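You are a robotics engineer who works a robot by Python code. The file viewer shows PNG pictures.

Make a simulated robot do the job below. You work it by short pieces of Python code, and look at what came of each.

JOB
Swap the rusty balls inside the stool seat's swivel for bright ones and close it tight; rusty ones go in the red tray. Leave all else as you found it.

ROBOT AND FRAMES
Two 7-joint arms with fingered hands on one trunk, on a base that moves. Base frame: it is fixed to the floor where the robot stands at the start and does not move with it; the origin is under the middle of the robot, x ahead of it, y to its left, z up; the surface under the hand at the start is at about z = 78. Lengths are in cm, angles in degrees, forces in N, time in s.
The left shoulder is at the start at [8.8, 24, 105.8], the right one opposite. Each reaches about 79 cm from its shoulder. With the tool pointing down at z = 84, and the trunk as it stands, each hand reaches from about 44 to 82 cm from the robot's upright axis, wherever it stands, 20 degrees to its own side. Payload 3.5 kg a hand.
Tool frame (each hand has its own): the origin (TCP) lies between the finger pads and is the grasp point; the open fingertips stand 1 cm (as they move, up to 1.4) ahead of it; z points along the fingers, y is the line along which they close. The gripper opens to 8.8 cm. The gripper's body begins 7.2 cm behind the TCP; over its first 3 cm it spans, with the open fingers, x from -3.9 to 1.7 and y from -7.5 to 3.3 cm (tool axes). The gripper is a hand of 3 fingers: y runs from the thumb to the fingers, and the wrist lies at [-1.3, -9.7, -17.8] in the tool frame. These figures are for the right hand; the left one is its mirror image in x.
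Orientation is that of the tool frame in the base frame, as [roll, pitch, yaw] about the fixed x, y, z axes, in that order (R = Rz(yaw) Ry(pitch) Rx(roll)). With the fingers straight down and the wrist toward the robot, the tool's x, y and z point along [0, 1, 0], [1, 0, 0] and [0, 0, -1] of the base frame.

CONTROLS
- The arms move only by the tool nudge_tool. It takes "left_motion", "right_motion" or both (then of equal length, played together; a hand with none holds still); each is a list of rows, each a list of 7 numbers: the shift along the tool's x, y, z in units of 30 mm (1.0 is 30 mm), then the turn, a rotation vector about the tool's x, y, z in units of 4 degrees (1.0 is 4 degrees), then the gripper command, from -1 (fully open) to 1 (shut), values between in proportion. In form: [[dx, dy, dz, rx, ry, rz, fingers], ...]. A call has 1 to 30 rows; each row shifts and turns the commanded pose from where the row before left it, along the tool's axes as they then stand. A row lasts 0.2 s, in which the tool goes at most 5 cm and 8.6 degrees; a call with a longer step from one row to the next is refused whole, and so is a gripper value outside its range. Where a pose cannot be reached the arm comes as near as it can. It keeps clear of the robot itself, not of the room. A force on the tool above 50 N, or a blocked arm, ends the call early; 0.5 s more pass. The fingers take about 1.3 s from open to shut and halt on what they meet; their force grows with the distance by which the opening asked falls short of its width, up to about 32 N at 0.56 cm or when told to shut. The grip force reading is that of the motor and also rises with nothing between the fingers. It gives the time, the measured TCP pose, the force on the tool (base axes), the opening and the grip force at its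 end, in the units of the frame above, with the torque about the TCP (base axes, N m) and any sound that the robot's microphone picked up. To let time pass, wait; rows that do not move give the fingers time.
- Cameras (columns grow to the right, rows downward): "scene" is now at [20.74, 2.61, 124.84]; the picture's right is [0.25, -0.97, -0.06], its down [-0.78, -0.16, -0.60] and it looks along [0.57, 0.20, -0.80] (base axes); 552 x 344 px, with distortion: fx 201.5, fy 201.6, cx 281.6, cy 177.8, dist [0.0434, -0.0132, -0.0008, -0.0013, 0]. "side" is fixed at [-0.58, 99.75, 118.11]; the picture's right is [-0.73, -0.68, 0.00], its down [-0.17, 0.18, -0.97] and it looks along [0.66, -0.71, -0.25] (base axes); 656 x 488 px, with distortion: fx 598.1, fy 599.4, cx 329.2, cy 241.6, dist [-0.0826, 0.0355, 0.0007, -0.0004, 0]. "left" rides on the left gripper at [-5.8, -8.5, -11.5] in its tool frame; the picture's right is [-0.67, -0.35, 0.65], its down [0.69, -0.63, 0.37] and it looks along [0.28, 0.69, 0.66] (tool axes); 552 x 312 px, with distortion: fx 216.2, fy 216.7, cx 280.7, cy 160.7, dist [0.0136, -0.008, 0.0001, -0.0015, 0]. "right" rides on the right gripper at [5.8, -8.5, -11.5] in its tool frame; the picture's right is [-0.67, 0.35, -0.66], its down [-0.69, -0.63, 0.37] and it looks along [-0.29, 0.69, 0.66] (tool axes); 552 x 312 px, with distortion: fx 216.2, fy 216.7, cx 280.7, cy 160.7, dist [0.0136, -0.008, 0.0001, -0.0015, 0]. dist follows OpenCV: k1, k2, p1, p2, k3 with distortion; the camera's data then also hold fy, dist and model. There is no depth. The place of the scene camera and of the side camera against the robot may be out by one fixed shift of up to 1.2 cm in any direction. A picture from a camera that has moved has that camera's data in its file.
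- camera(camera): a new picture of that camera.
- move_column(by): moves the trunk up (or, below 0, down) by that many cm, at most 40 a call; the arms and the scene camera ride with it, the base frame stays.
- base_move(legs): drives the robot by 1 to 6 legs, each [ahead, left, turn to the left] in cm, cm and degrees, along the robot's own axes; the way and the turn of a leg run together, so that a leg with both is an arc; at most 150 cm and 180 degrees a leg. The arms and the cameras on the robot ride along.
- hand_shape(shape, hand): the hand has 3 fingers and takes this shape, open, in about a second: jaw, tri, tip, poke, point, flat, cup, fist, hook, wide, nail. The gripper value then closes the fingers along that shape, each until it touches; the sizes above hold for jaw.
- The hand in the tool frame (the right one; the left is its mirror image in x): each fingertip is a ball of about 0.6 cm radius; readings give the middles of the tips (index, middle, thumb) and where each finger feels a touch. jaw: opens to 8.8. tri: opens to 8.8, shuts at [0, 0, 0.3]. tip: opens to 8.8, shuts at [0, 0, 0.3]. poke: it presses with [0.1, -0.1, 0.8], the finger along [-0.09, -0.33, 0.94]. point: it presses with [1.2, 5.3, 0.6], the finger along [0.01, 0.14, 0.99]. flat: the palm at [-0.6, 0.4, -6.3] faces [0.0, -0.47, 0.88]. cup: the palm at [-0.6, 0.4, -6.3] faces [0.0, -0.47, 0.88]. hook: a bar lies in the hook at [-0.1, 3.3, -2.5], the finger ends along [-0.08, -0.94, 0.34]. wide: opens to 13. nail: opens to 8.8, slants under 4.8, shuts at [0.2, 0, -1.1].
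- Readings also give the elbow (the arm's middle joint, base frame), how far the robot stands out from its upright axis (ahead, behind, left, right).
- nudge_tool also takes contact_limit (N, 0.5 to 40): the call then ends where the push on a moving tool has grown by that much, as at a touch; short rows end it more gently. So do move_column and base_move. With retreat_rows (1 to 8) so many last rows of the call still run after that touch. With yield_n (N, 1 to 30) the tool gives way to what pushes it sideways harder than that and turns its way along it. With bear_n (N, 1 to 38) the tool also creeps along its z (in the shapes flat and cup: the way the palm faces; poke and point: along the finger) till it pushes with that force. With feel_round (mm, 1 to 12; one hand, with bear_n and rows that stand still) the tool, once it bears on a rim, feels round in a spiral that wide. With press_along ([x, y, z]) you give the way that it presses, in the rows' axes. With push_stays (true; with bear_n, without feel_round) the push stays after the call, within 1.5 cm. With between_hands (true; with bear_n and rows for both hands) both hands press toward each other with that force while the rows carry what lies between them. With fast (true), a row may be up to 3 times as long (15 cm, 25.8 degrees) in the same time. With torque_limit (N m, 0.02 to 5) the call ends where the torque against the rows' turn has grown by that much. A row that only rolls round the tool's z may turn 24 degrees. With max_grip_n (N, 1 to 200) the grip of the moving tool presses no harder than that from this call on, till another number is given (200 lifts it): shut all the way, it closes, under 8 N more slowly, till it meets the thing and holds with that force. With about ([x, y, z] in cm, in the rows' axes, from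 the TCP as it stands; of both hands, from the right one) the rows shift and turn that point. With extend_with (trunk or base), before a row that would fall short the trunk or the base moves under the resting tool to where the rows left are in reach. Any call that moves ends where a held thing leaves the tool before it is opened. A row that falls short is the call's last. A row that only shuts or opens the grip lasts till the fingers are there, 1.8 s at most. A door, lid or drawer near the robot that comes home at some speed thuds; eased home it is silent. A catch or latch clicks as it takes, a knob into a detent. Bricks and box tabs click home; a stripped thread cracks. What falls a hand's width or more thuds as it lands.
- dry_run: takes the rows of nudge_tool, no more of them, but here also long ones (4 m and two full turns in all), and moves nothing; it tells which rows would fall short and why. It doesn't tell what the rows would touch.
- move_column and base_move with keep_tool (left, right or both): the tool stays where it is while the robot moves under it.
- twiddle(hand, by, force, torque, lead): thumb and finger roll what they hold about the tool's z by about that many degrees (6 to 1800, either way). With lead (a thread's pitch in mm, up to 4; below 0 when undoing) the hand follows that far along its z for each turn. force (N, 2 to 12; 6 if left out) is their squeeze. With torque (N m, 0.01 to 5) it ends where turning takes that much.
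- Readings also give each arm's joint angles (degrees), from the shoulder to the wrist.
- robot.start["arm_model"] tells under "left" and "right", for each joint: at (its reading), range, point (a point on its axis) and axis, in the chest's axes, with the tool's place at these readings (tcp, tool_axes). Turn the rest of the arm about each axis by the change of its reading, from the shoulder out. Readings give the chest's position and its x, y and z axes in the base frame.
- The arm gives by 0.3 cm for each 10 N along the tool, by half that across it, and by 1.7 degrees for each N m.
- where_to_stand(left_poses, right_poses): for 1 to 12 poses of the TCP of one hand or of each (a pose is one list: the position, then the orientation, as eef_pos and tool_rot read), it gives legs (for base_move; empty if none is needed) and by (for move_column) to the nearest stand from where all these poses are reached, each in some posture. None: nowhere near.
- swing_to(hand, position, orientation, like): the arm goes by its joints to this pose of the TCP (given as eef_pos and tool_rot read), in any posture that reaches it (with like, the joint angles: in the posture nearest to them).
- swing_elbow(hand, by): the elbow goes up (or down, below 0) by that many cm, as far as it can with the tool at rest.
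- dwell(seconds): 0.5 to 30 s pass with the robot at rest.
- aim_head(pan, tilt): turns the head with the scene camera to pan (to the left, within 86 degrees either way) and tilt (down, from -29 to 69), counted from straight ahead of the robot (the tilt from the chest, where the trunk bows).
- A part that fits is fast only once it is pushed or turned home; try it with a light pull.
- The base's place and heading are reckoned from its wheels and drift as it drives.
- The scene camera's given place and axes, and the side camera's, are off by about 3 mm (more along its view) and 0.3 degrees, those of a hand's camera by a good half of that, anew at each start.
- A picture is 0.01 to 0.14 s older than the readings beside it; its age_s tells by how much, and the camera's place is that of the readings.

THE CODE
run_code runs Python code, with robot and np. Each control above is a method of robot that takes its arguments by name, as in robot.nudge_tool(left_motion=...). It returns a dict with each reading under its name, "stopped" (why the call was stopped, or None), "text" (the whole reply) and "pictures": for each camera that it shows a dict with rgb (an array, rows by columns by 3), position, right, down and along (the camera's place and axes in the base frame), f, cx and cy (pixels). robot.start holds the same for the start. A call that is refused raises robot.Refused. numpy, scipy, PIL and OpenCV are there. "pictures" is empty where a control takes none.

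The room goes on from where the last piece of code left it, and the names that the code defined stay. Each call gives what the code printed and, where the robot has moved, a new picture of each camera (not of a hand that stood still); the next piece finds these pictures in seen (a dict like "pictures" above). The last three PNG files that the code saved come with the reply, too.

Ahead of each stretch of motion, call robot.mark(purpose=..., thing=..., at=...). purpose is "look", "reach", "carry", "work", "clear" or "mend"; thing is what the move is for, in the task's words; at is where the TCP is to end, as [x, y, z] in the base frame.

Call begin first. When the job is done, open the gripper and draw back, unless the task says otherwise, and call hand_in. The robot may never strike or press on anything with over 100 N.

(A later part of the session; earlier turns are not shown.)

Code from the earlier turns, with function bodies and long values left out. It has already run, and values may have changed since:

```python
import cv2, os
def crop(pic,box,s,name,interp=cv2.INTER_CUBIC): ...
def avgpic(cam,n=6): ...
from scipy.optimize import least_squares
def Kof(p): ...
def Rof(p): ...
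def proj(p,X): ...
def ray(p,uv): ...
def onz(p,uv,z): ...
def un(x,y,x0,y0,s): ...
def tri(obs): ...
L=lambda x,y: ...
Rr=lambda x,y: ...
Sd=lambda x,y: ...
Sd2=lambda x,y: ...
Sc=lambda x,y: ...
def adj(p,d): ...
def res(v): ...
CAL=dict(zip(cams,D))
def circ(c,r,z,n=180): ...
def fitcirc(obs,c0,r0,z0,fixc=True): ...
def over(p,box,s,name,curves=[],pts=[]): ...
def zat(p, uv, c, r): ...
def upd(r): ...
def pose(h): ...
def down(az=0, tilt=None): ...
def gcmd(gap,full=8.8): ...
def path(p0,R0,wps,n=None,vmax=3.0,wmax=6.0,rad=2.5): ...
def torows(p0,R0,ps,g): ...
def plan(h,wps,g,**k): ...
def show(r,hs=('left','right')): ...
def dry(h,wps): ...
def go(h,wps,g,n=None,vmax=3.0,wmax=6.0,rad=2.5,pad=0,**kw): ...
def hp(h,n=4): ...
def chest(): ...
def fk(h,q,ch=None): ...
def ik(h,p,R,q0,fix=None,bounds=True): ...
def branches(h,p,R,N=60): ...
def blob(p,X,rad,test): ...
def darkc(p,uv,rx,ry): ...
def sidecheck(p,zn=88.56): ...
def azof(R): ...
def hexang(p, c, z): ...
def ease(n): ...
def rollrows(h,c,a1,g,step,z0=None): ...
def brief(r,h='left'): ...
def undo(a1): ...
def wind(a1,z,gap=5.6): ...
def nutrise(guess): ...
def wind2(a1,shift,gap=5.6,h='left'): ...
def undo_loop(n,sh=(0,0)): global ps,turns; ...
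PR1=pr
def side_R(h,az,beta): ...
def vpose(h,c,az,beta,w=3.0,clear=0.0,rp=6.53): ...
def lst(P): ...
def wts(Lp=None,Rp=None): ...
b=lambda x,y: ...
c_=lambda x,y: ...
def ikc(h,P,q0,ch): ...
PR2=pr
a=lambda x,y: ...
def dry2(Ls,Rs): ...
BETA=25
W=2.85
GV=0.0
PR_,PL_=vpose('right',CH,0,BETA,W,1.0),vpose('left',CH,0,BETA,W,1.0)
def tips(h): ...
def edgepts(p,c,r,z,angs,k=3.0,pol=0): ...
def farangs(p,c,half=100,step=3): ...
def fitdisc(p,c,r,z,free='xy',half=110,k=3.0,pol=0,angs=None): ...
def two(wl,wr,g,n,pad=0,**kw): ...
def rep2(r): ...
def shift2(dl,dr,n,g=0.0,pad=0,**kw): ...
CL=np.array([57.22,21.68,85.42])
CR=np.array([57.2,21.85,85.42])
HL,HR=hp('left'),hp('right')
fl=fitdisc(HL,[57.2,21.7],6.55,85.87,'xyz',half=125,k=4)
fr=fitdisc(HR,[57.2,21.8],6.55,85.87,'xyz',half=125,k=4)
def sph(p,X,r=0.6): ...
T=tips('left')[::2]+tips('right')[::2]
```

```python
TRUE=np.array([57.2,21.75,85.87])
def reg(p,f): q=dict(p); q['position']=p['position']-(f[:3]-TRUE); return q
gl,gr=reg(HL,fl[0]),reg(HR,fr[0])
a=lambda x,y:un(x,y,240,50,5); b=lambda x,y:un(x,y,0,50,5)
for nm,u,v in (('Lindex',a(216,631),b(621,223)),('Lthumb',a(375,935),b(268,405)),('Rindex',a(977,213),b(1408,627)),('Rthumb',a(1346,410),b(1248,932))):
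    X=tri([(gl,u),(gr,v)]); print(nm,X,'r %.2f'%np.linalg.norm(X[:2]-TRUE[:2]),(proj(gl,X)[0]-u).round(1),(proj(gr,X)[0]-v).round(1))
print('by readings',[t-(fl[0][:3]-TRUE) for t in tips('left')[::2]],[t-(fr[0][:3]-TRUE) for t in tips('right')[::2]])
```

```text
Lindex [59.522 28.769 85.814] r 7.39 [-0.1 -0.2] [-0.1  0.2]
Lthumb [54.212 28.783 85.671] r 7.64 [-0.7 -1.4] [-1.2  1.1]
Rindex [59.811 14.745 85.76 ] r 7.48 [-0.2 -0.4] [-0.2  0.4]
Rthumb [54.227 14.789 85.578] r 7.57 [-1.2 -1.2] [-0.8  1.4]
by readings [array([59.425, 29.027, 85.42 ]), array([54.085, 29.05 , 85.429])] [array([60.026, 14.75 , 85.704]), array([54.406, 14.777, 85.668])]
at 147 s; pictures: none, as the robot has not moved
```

```python
CMD={'left':PL_[1],'right':PR_[1]}   # commanded orientations
def steps2(dls,drs,g=0.0,pad=0,**kw):
    """lists of base-frame steps for both hands, no turning"""
    mk=lambda h,ds:[[float(x) for x in np.r_[CMD[h].inv().apply(np.array(d,float))/3,0,0,0,g]] for d in ds]+[[0,0,0,0,0,0,g]]*pad
    r=upd(robot.nudge_tool(left_motion=mk('left',dls),right_motion=mk('right',drs),**kw)); rep2(r); return r
r=steps2([[0.3,-0.1,-0.32],[0,-0.2,0],[0,-0.15,0],[0,-0.15,0],[0,-0.1,0]],[[0.18,0.1,-0.3],[0,0.2,0],[0,0.15,0],[0,0.15,0],[0,0.1,0]],pad=4)
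HL,HR=hp('left'),hp('right')
over(HL,(240,50,552,290),5,'a.png'); over(HR,(0,50,312,290),5,'b.png')
```

```text
t 149.5 None
  left [57.37, 28.42, 85.45] [179.8, 25.0, 89.8] F [-0.38, 0.69, -0.39] T [-0.02, -0.01, -0.01] tips [[-0.03, 2.75, 0.29], [0.0, -2.9, 0.24]] touch [None, None, [-0.48, -2.81, 0.32]]
  right [57.24, 15.26, 85.59] [-179.9, -24.9, 89.9] F [0.24, -0.67, -0.11] T [-0.02, -0.01, -0.04] tips [[0.12, 2.66, 0.31], [-0.02, -2.83, 0.24]] touch None
at 150 s; pictures: scene, right, left, side, a.png, b.png
```

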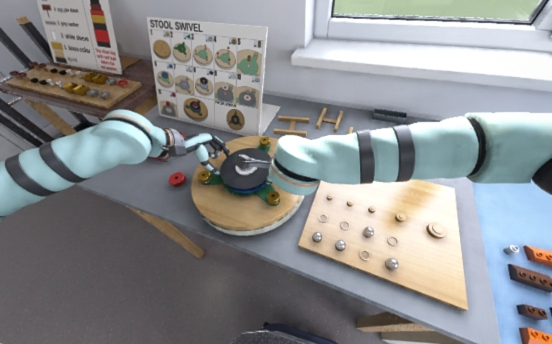

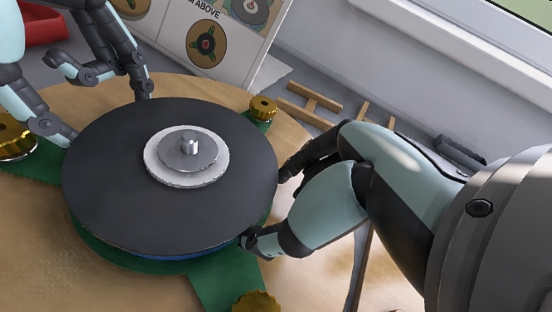

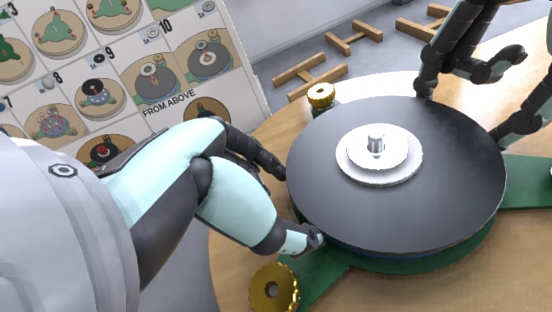

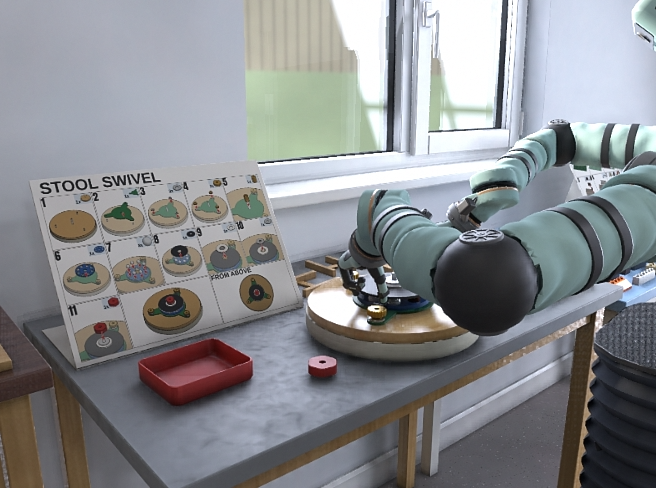

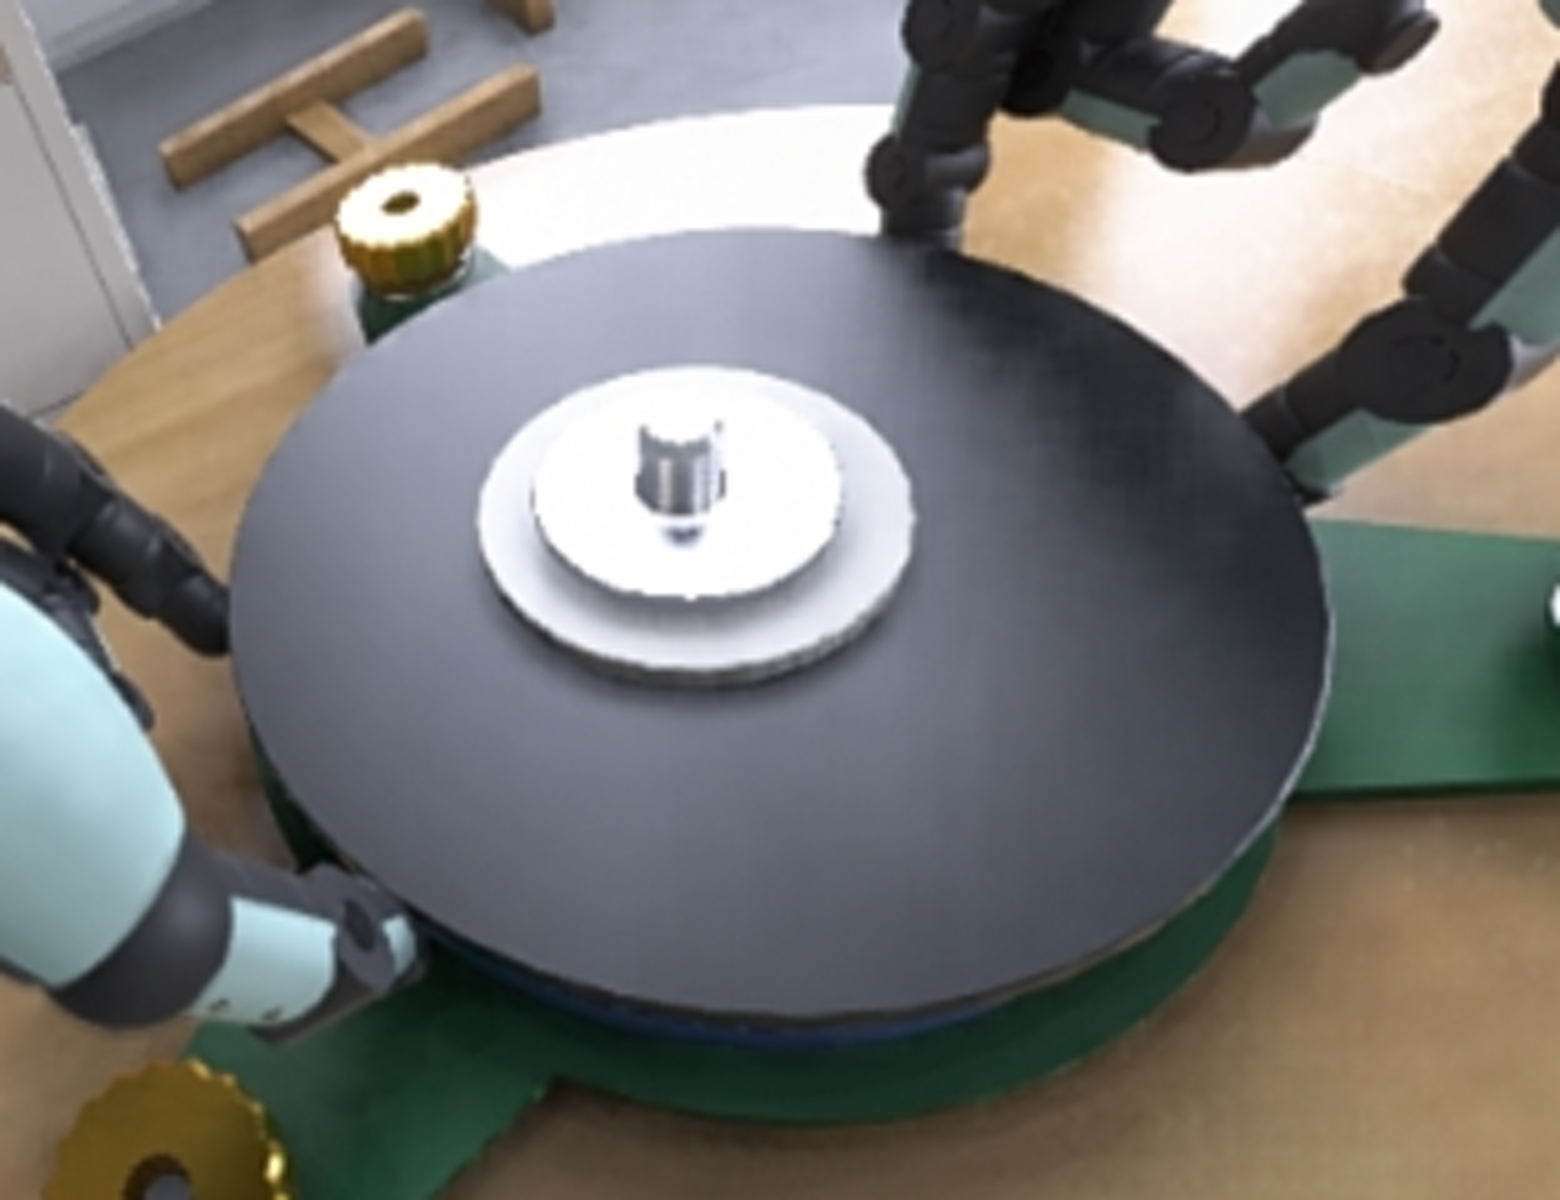

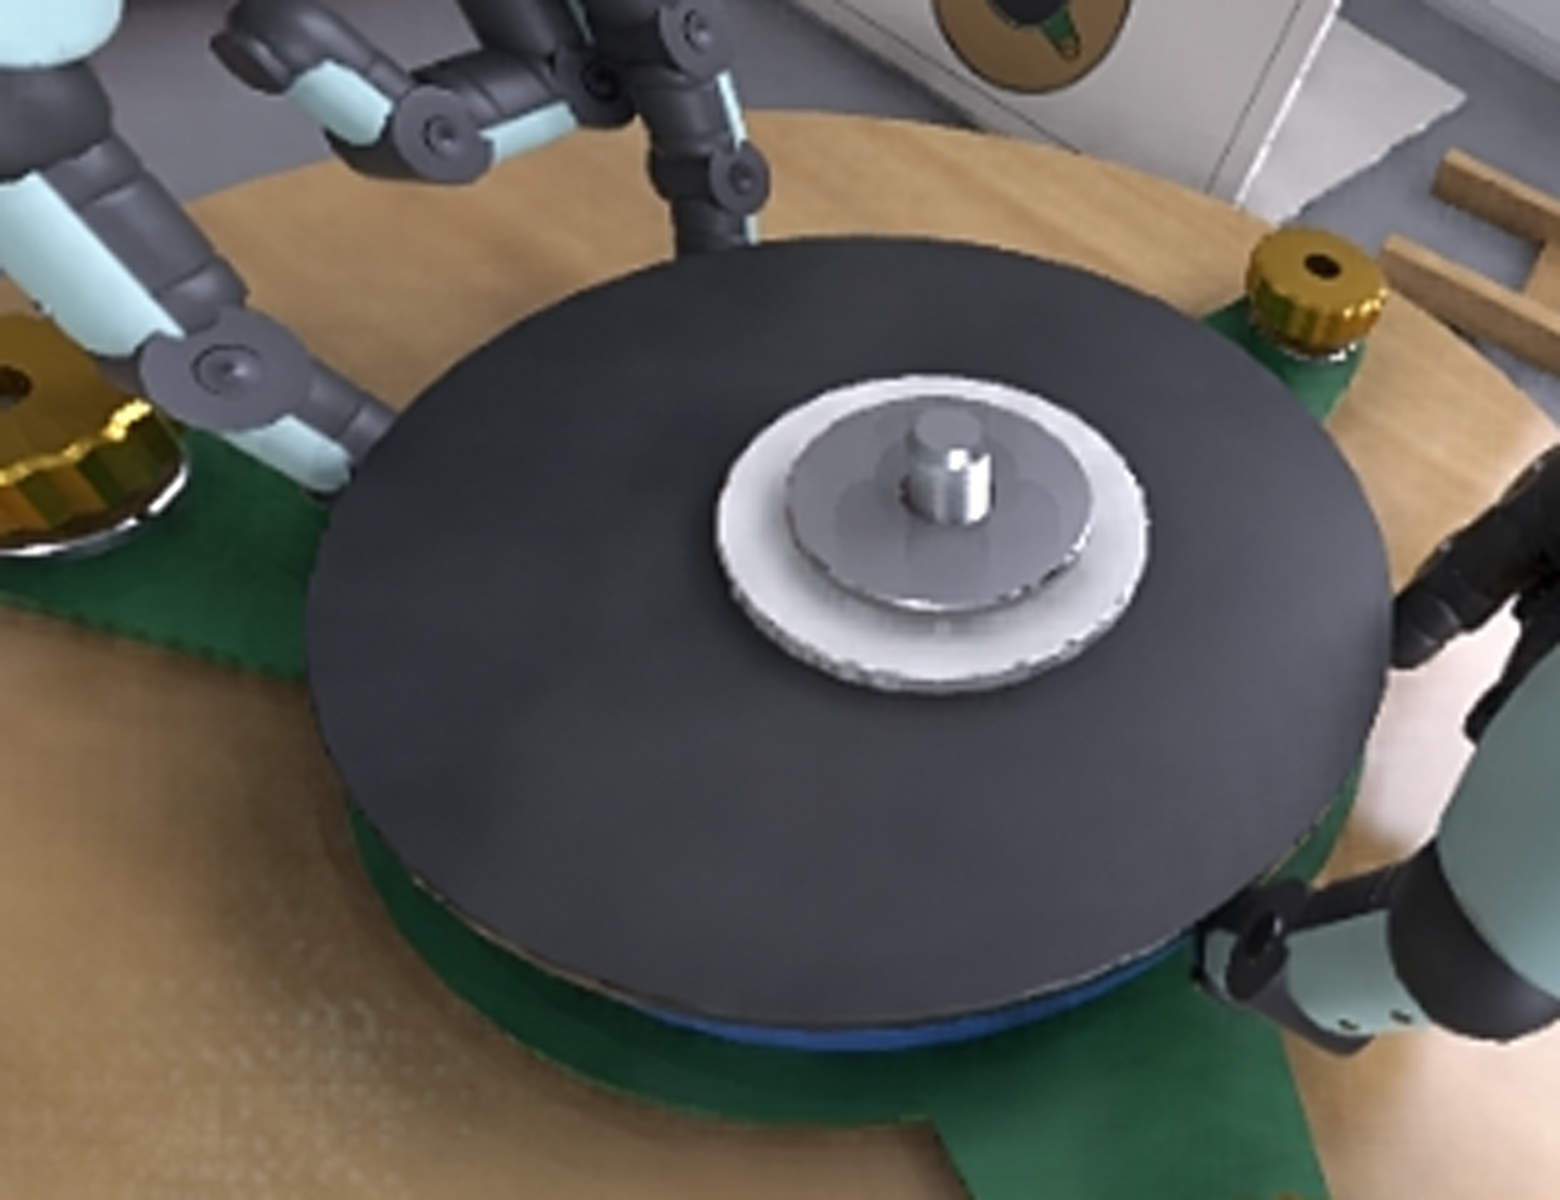

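```python
REF_TOUCH={'left':HL,'right':HR,'pl':pose('left'),'pr':pose('right')}
r=steps2([[0,-0.15,0],[0,-0.15,0]],[[0,0.15,0],[0,0.15,0]],pad=5)
```

```text
t 151.6 None
  left [57.26, 28.07, 85.48] [179.8, 25.0, 89.8] F [-0.07, 3.81, -1.39] T [0.01, 0.0, -0.03] tips [[0.09, 2.9, 0.34], [0.1, -2.92, 0.28]] touch [[-0.39, 2.64, 0.27], None, [-0.18, -2.77, 0.16]]
  right [57.19, 15.55, 85.47] [-179.8, -24.8, 89.8] F [0.12, -3.74, -0.83] T [-0.02, 0.03, 0.01] tips [[0.04, 2.79, 0.33], [-0.08, -2.88, 0.23]] touch [[0.32, 2.77, 0.25], None, [0.4, -2.67, 0.43]]
at 152 s; pictures: scene, side
```

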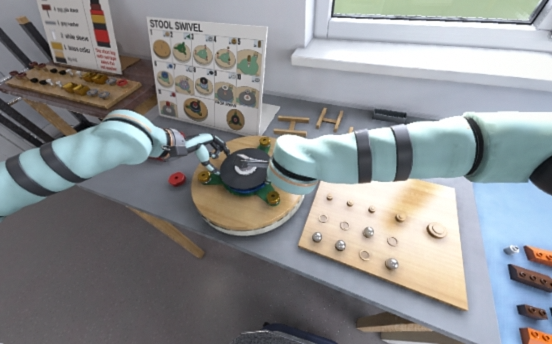

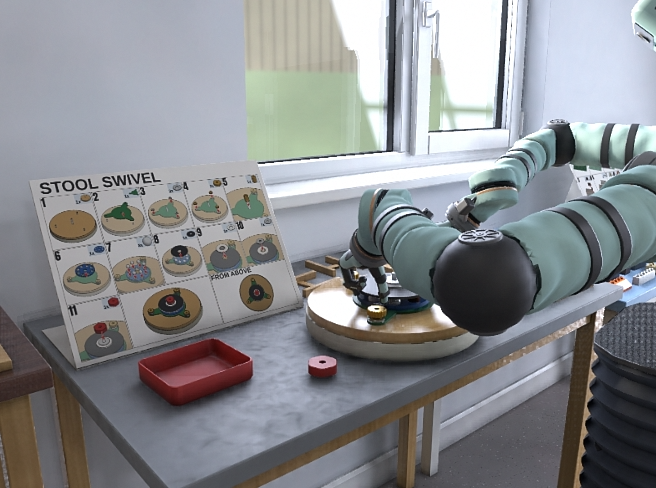

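```python
robot.mark(purpose='carry',thing='dark top plate with its two washers (lift off the stud)',at=[57.3,28,89.5])
r=steps2([[0,-0.12,0],[0,-0.13,0]]+[[0,0,0.2]]*4,[[0,0.12,0],[0,0.13,0]]+[[0,0,0.2]]*4,pad=4,contact_limit=9)
HL,HR=hp('left'),hp('right')
print(fitdisc(HL,[57.2,21.7],6.55,86.7,'xyz',half=125,k=5),fitdisc(HR,[57.2,21.8],6.55,86.7,'xyz',half=125,k=5))
over(HL,(240,50,552,290),5,'a.png'); over(HR,(0,50,312,290),5,'b.png')
ps=adj(avgpic('side',3),CAL['side']); over(ps,(335,250,465,330),10,'c.png')
```

```text
t 153.8 None
  left [57.42, 27.95, 86.22] [-179.9, 24.8, 90.1] F [1.09, 6.44, -2.14] T [0.05, 0.02, 0.04] tips [[0.03, 2.77, 0.35], [0.0, -2.94, 0.36]] touch [[-0.4, 2.9, 0.1], None, [-0.06, -3.13, 0.11]]
  right [57.34, 15.69, 86.35] [-179.9, -24.8, 90.0] F [-1.16, -6.76, -2.26] T [-0.03, -0.03, 0.15] tips [[-0.04, 2.75, 0.42], [-0.1, -2.88, 0.32]] touch [[0.22, 2.86, 0.36], None, [0.15, -2.82, 0.44]]
(array([57.143, 22.033, 86.958,  6.55 ]), 61, 0.21) (array([57.085, 21.894, 86.482,  6.55 ]), 74, 0.35)
at 154 s; pictures: scene, right, left, side, a.png, b.png, c.png
```

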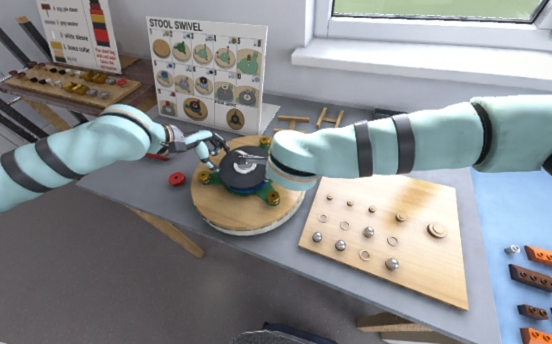

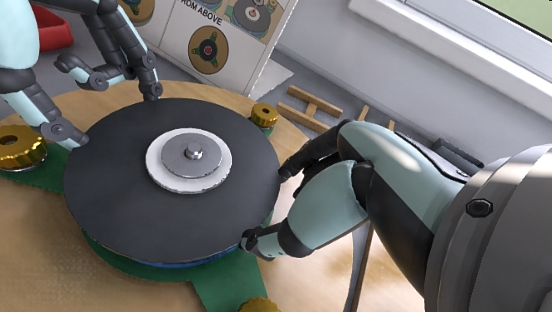

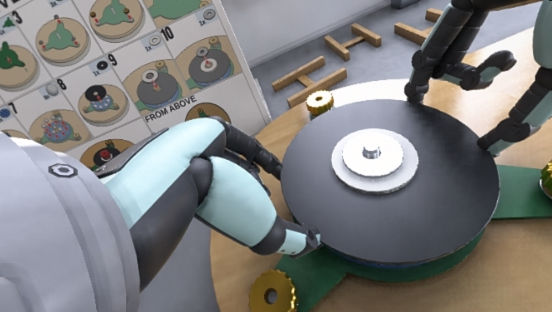

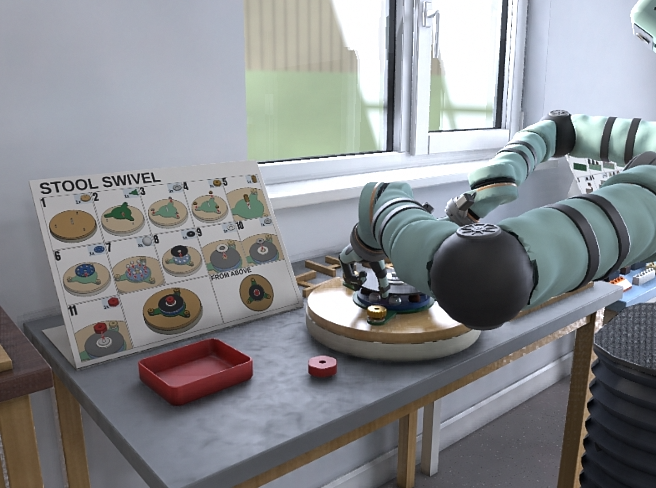

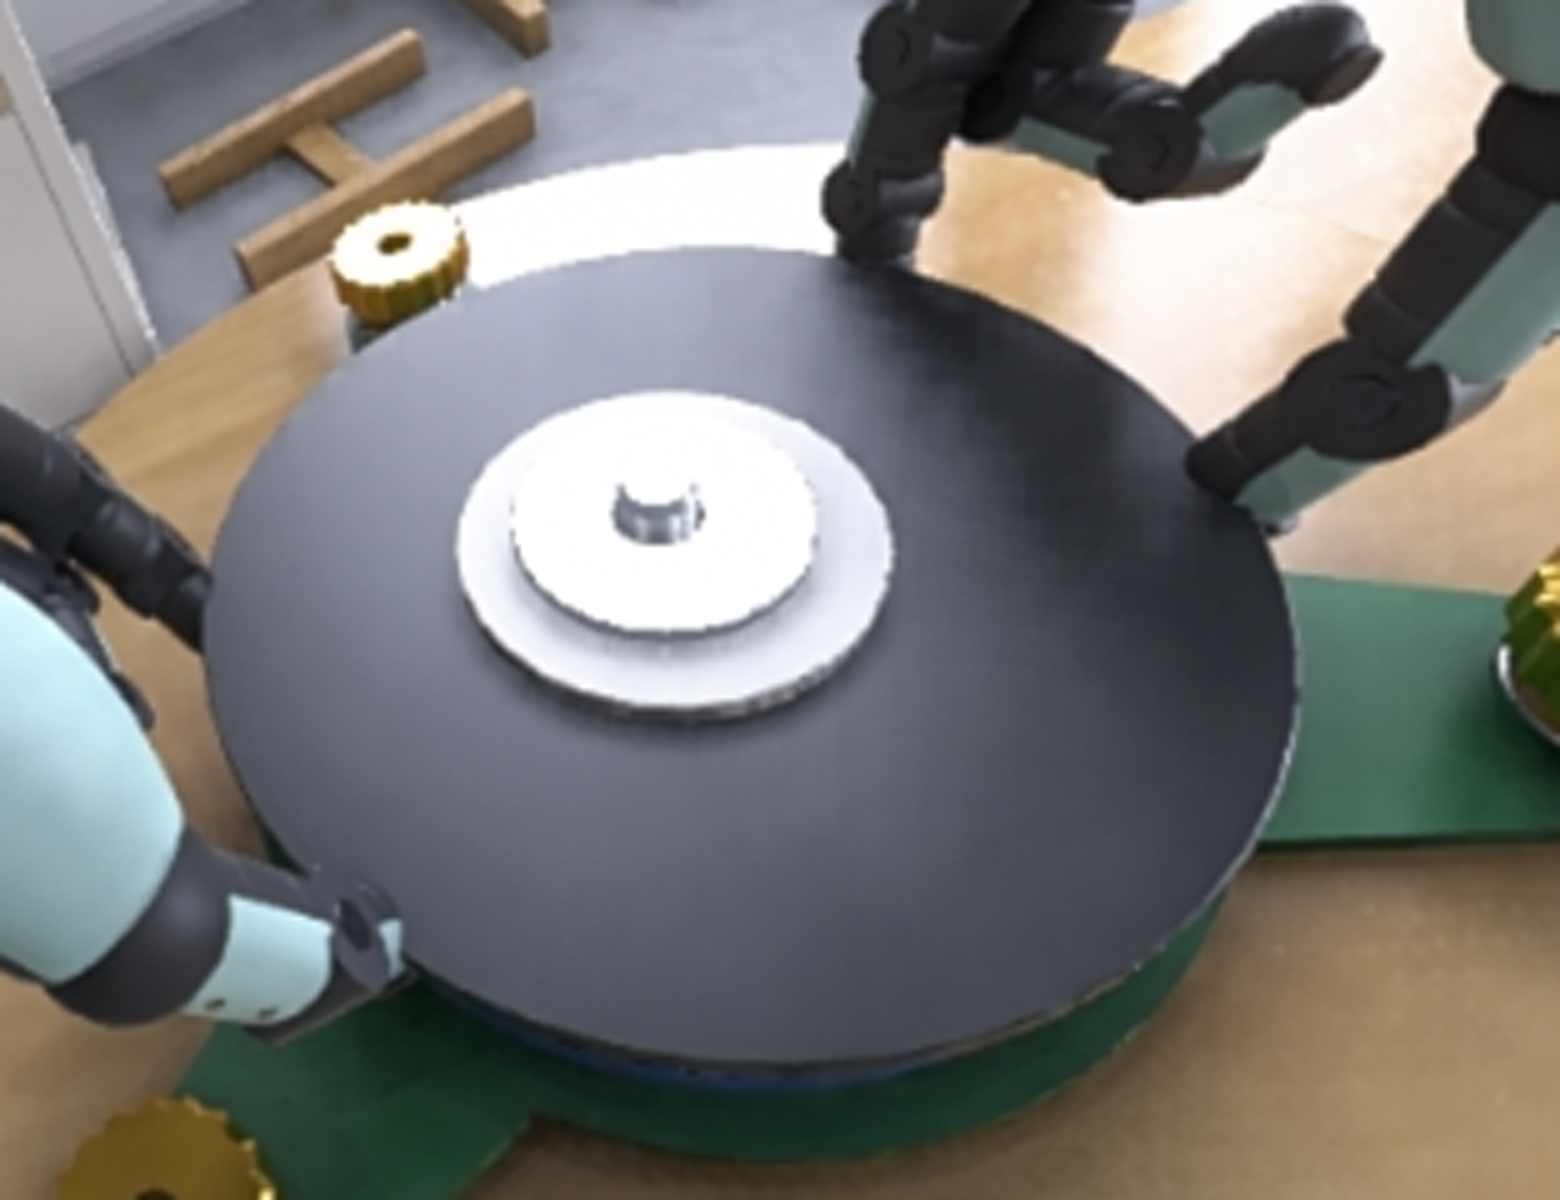

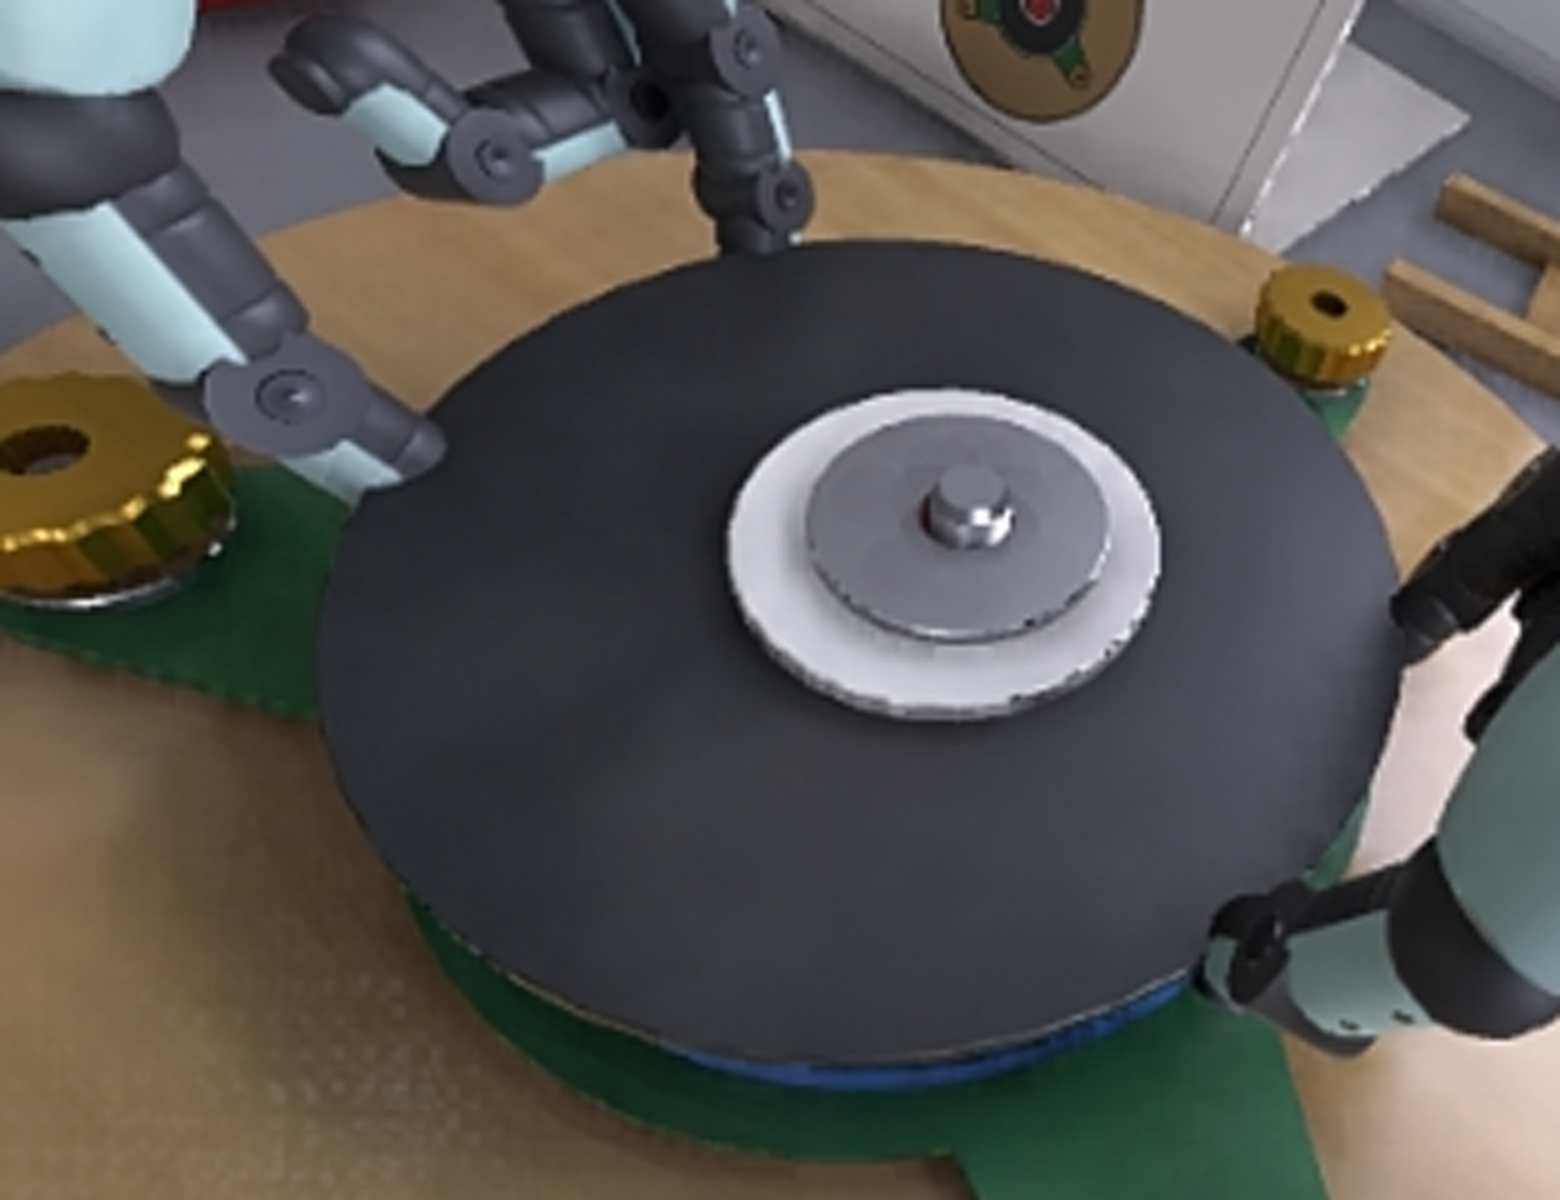

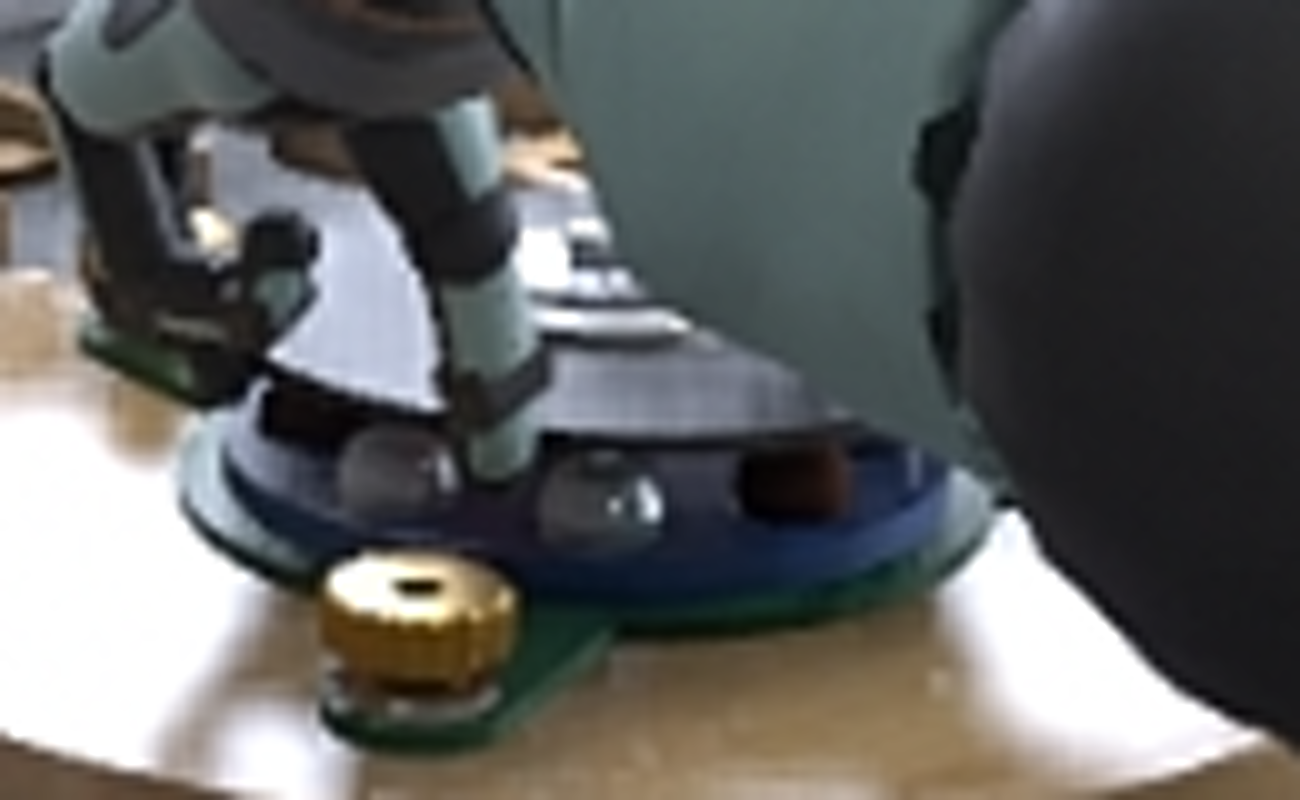

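```python
REF08={'left':HL,'right':HR,'pl':pose('left'),'pr':pose('right')}
up=[[0,0,d] for d in (0.2,0.25,0.3,0.4,0.5,0.5,0.4,0.25)]
r=steps2(up,up,pad=3,contact_limit=8)
HL,HR=hp('left'),hp('right')
REF36={'left':HL,'right':HR,'pl':pose('left'),'pr':pose('right')}
over(HL,(240,50,552,290),5,'a.png'); over(HR,(0,50,312,290),5,'b.png')
ps=adj(avgpic('side',3),CAL['side']); over(ps,(335,240,465,330),10,'c.png')
```

```text
t 156.5 None
  left [57.41, 28.09, 88.99] [-179.9, 24.8, 90.0] F [1.32, 8.84, -1.9] T [-0.02, 0.05, -0.05] tips [[0.03, 2.77, 0.35], [-0.03, -2.73, 0.24]] touch [[-0.32, 2.87, 0.14], None, [-0.14, -3.14, -0.02]]
  right [57.33, 15.63, 88.96] [-179.9, -24.7, 90.1] F [-1.43, -8.82, -2.43] T [-0.05, -0.05, 0.14] tips [[-0.04, 2.75, 0.42], [0.0, -2.91, 0.2]] touch [[0.18, 2.78, 0.43], None, [0.2, -2.78, 0.47]]
at 157 s; pictures: scene, right, left, side, a.png, b.png, c.png
```

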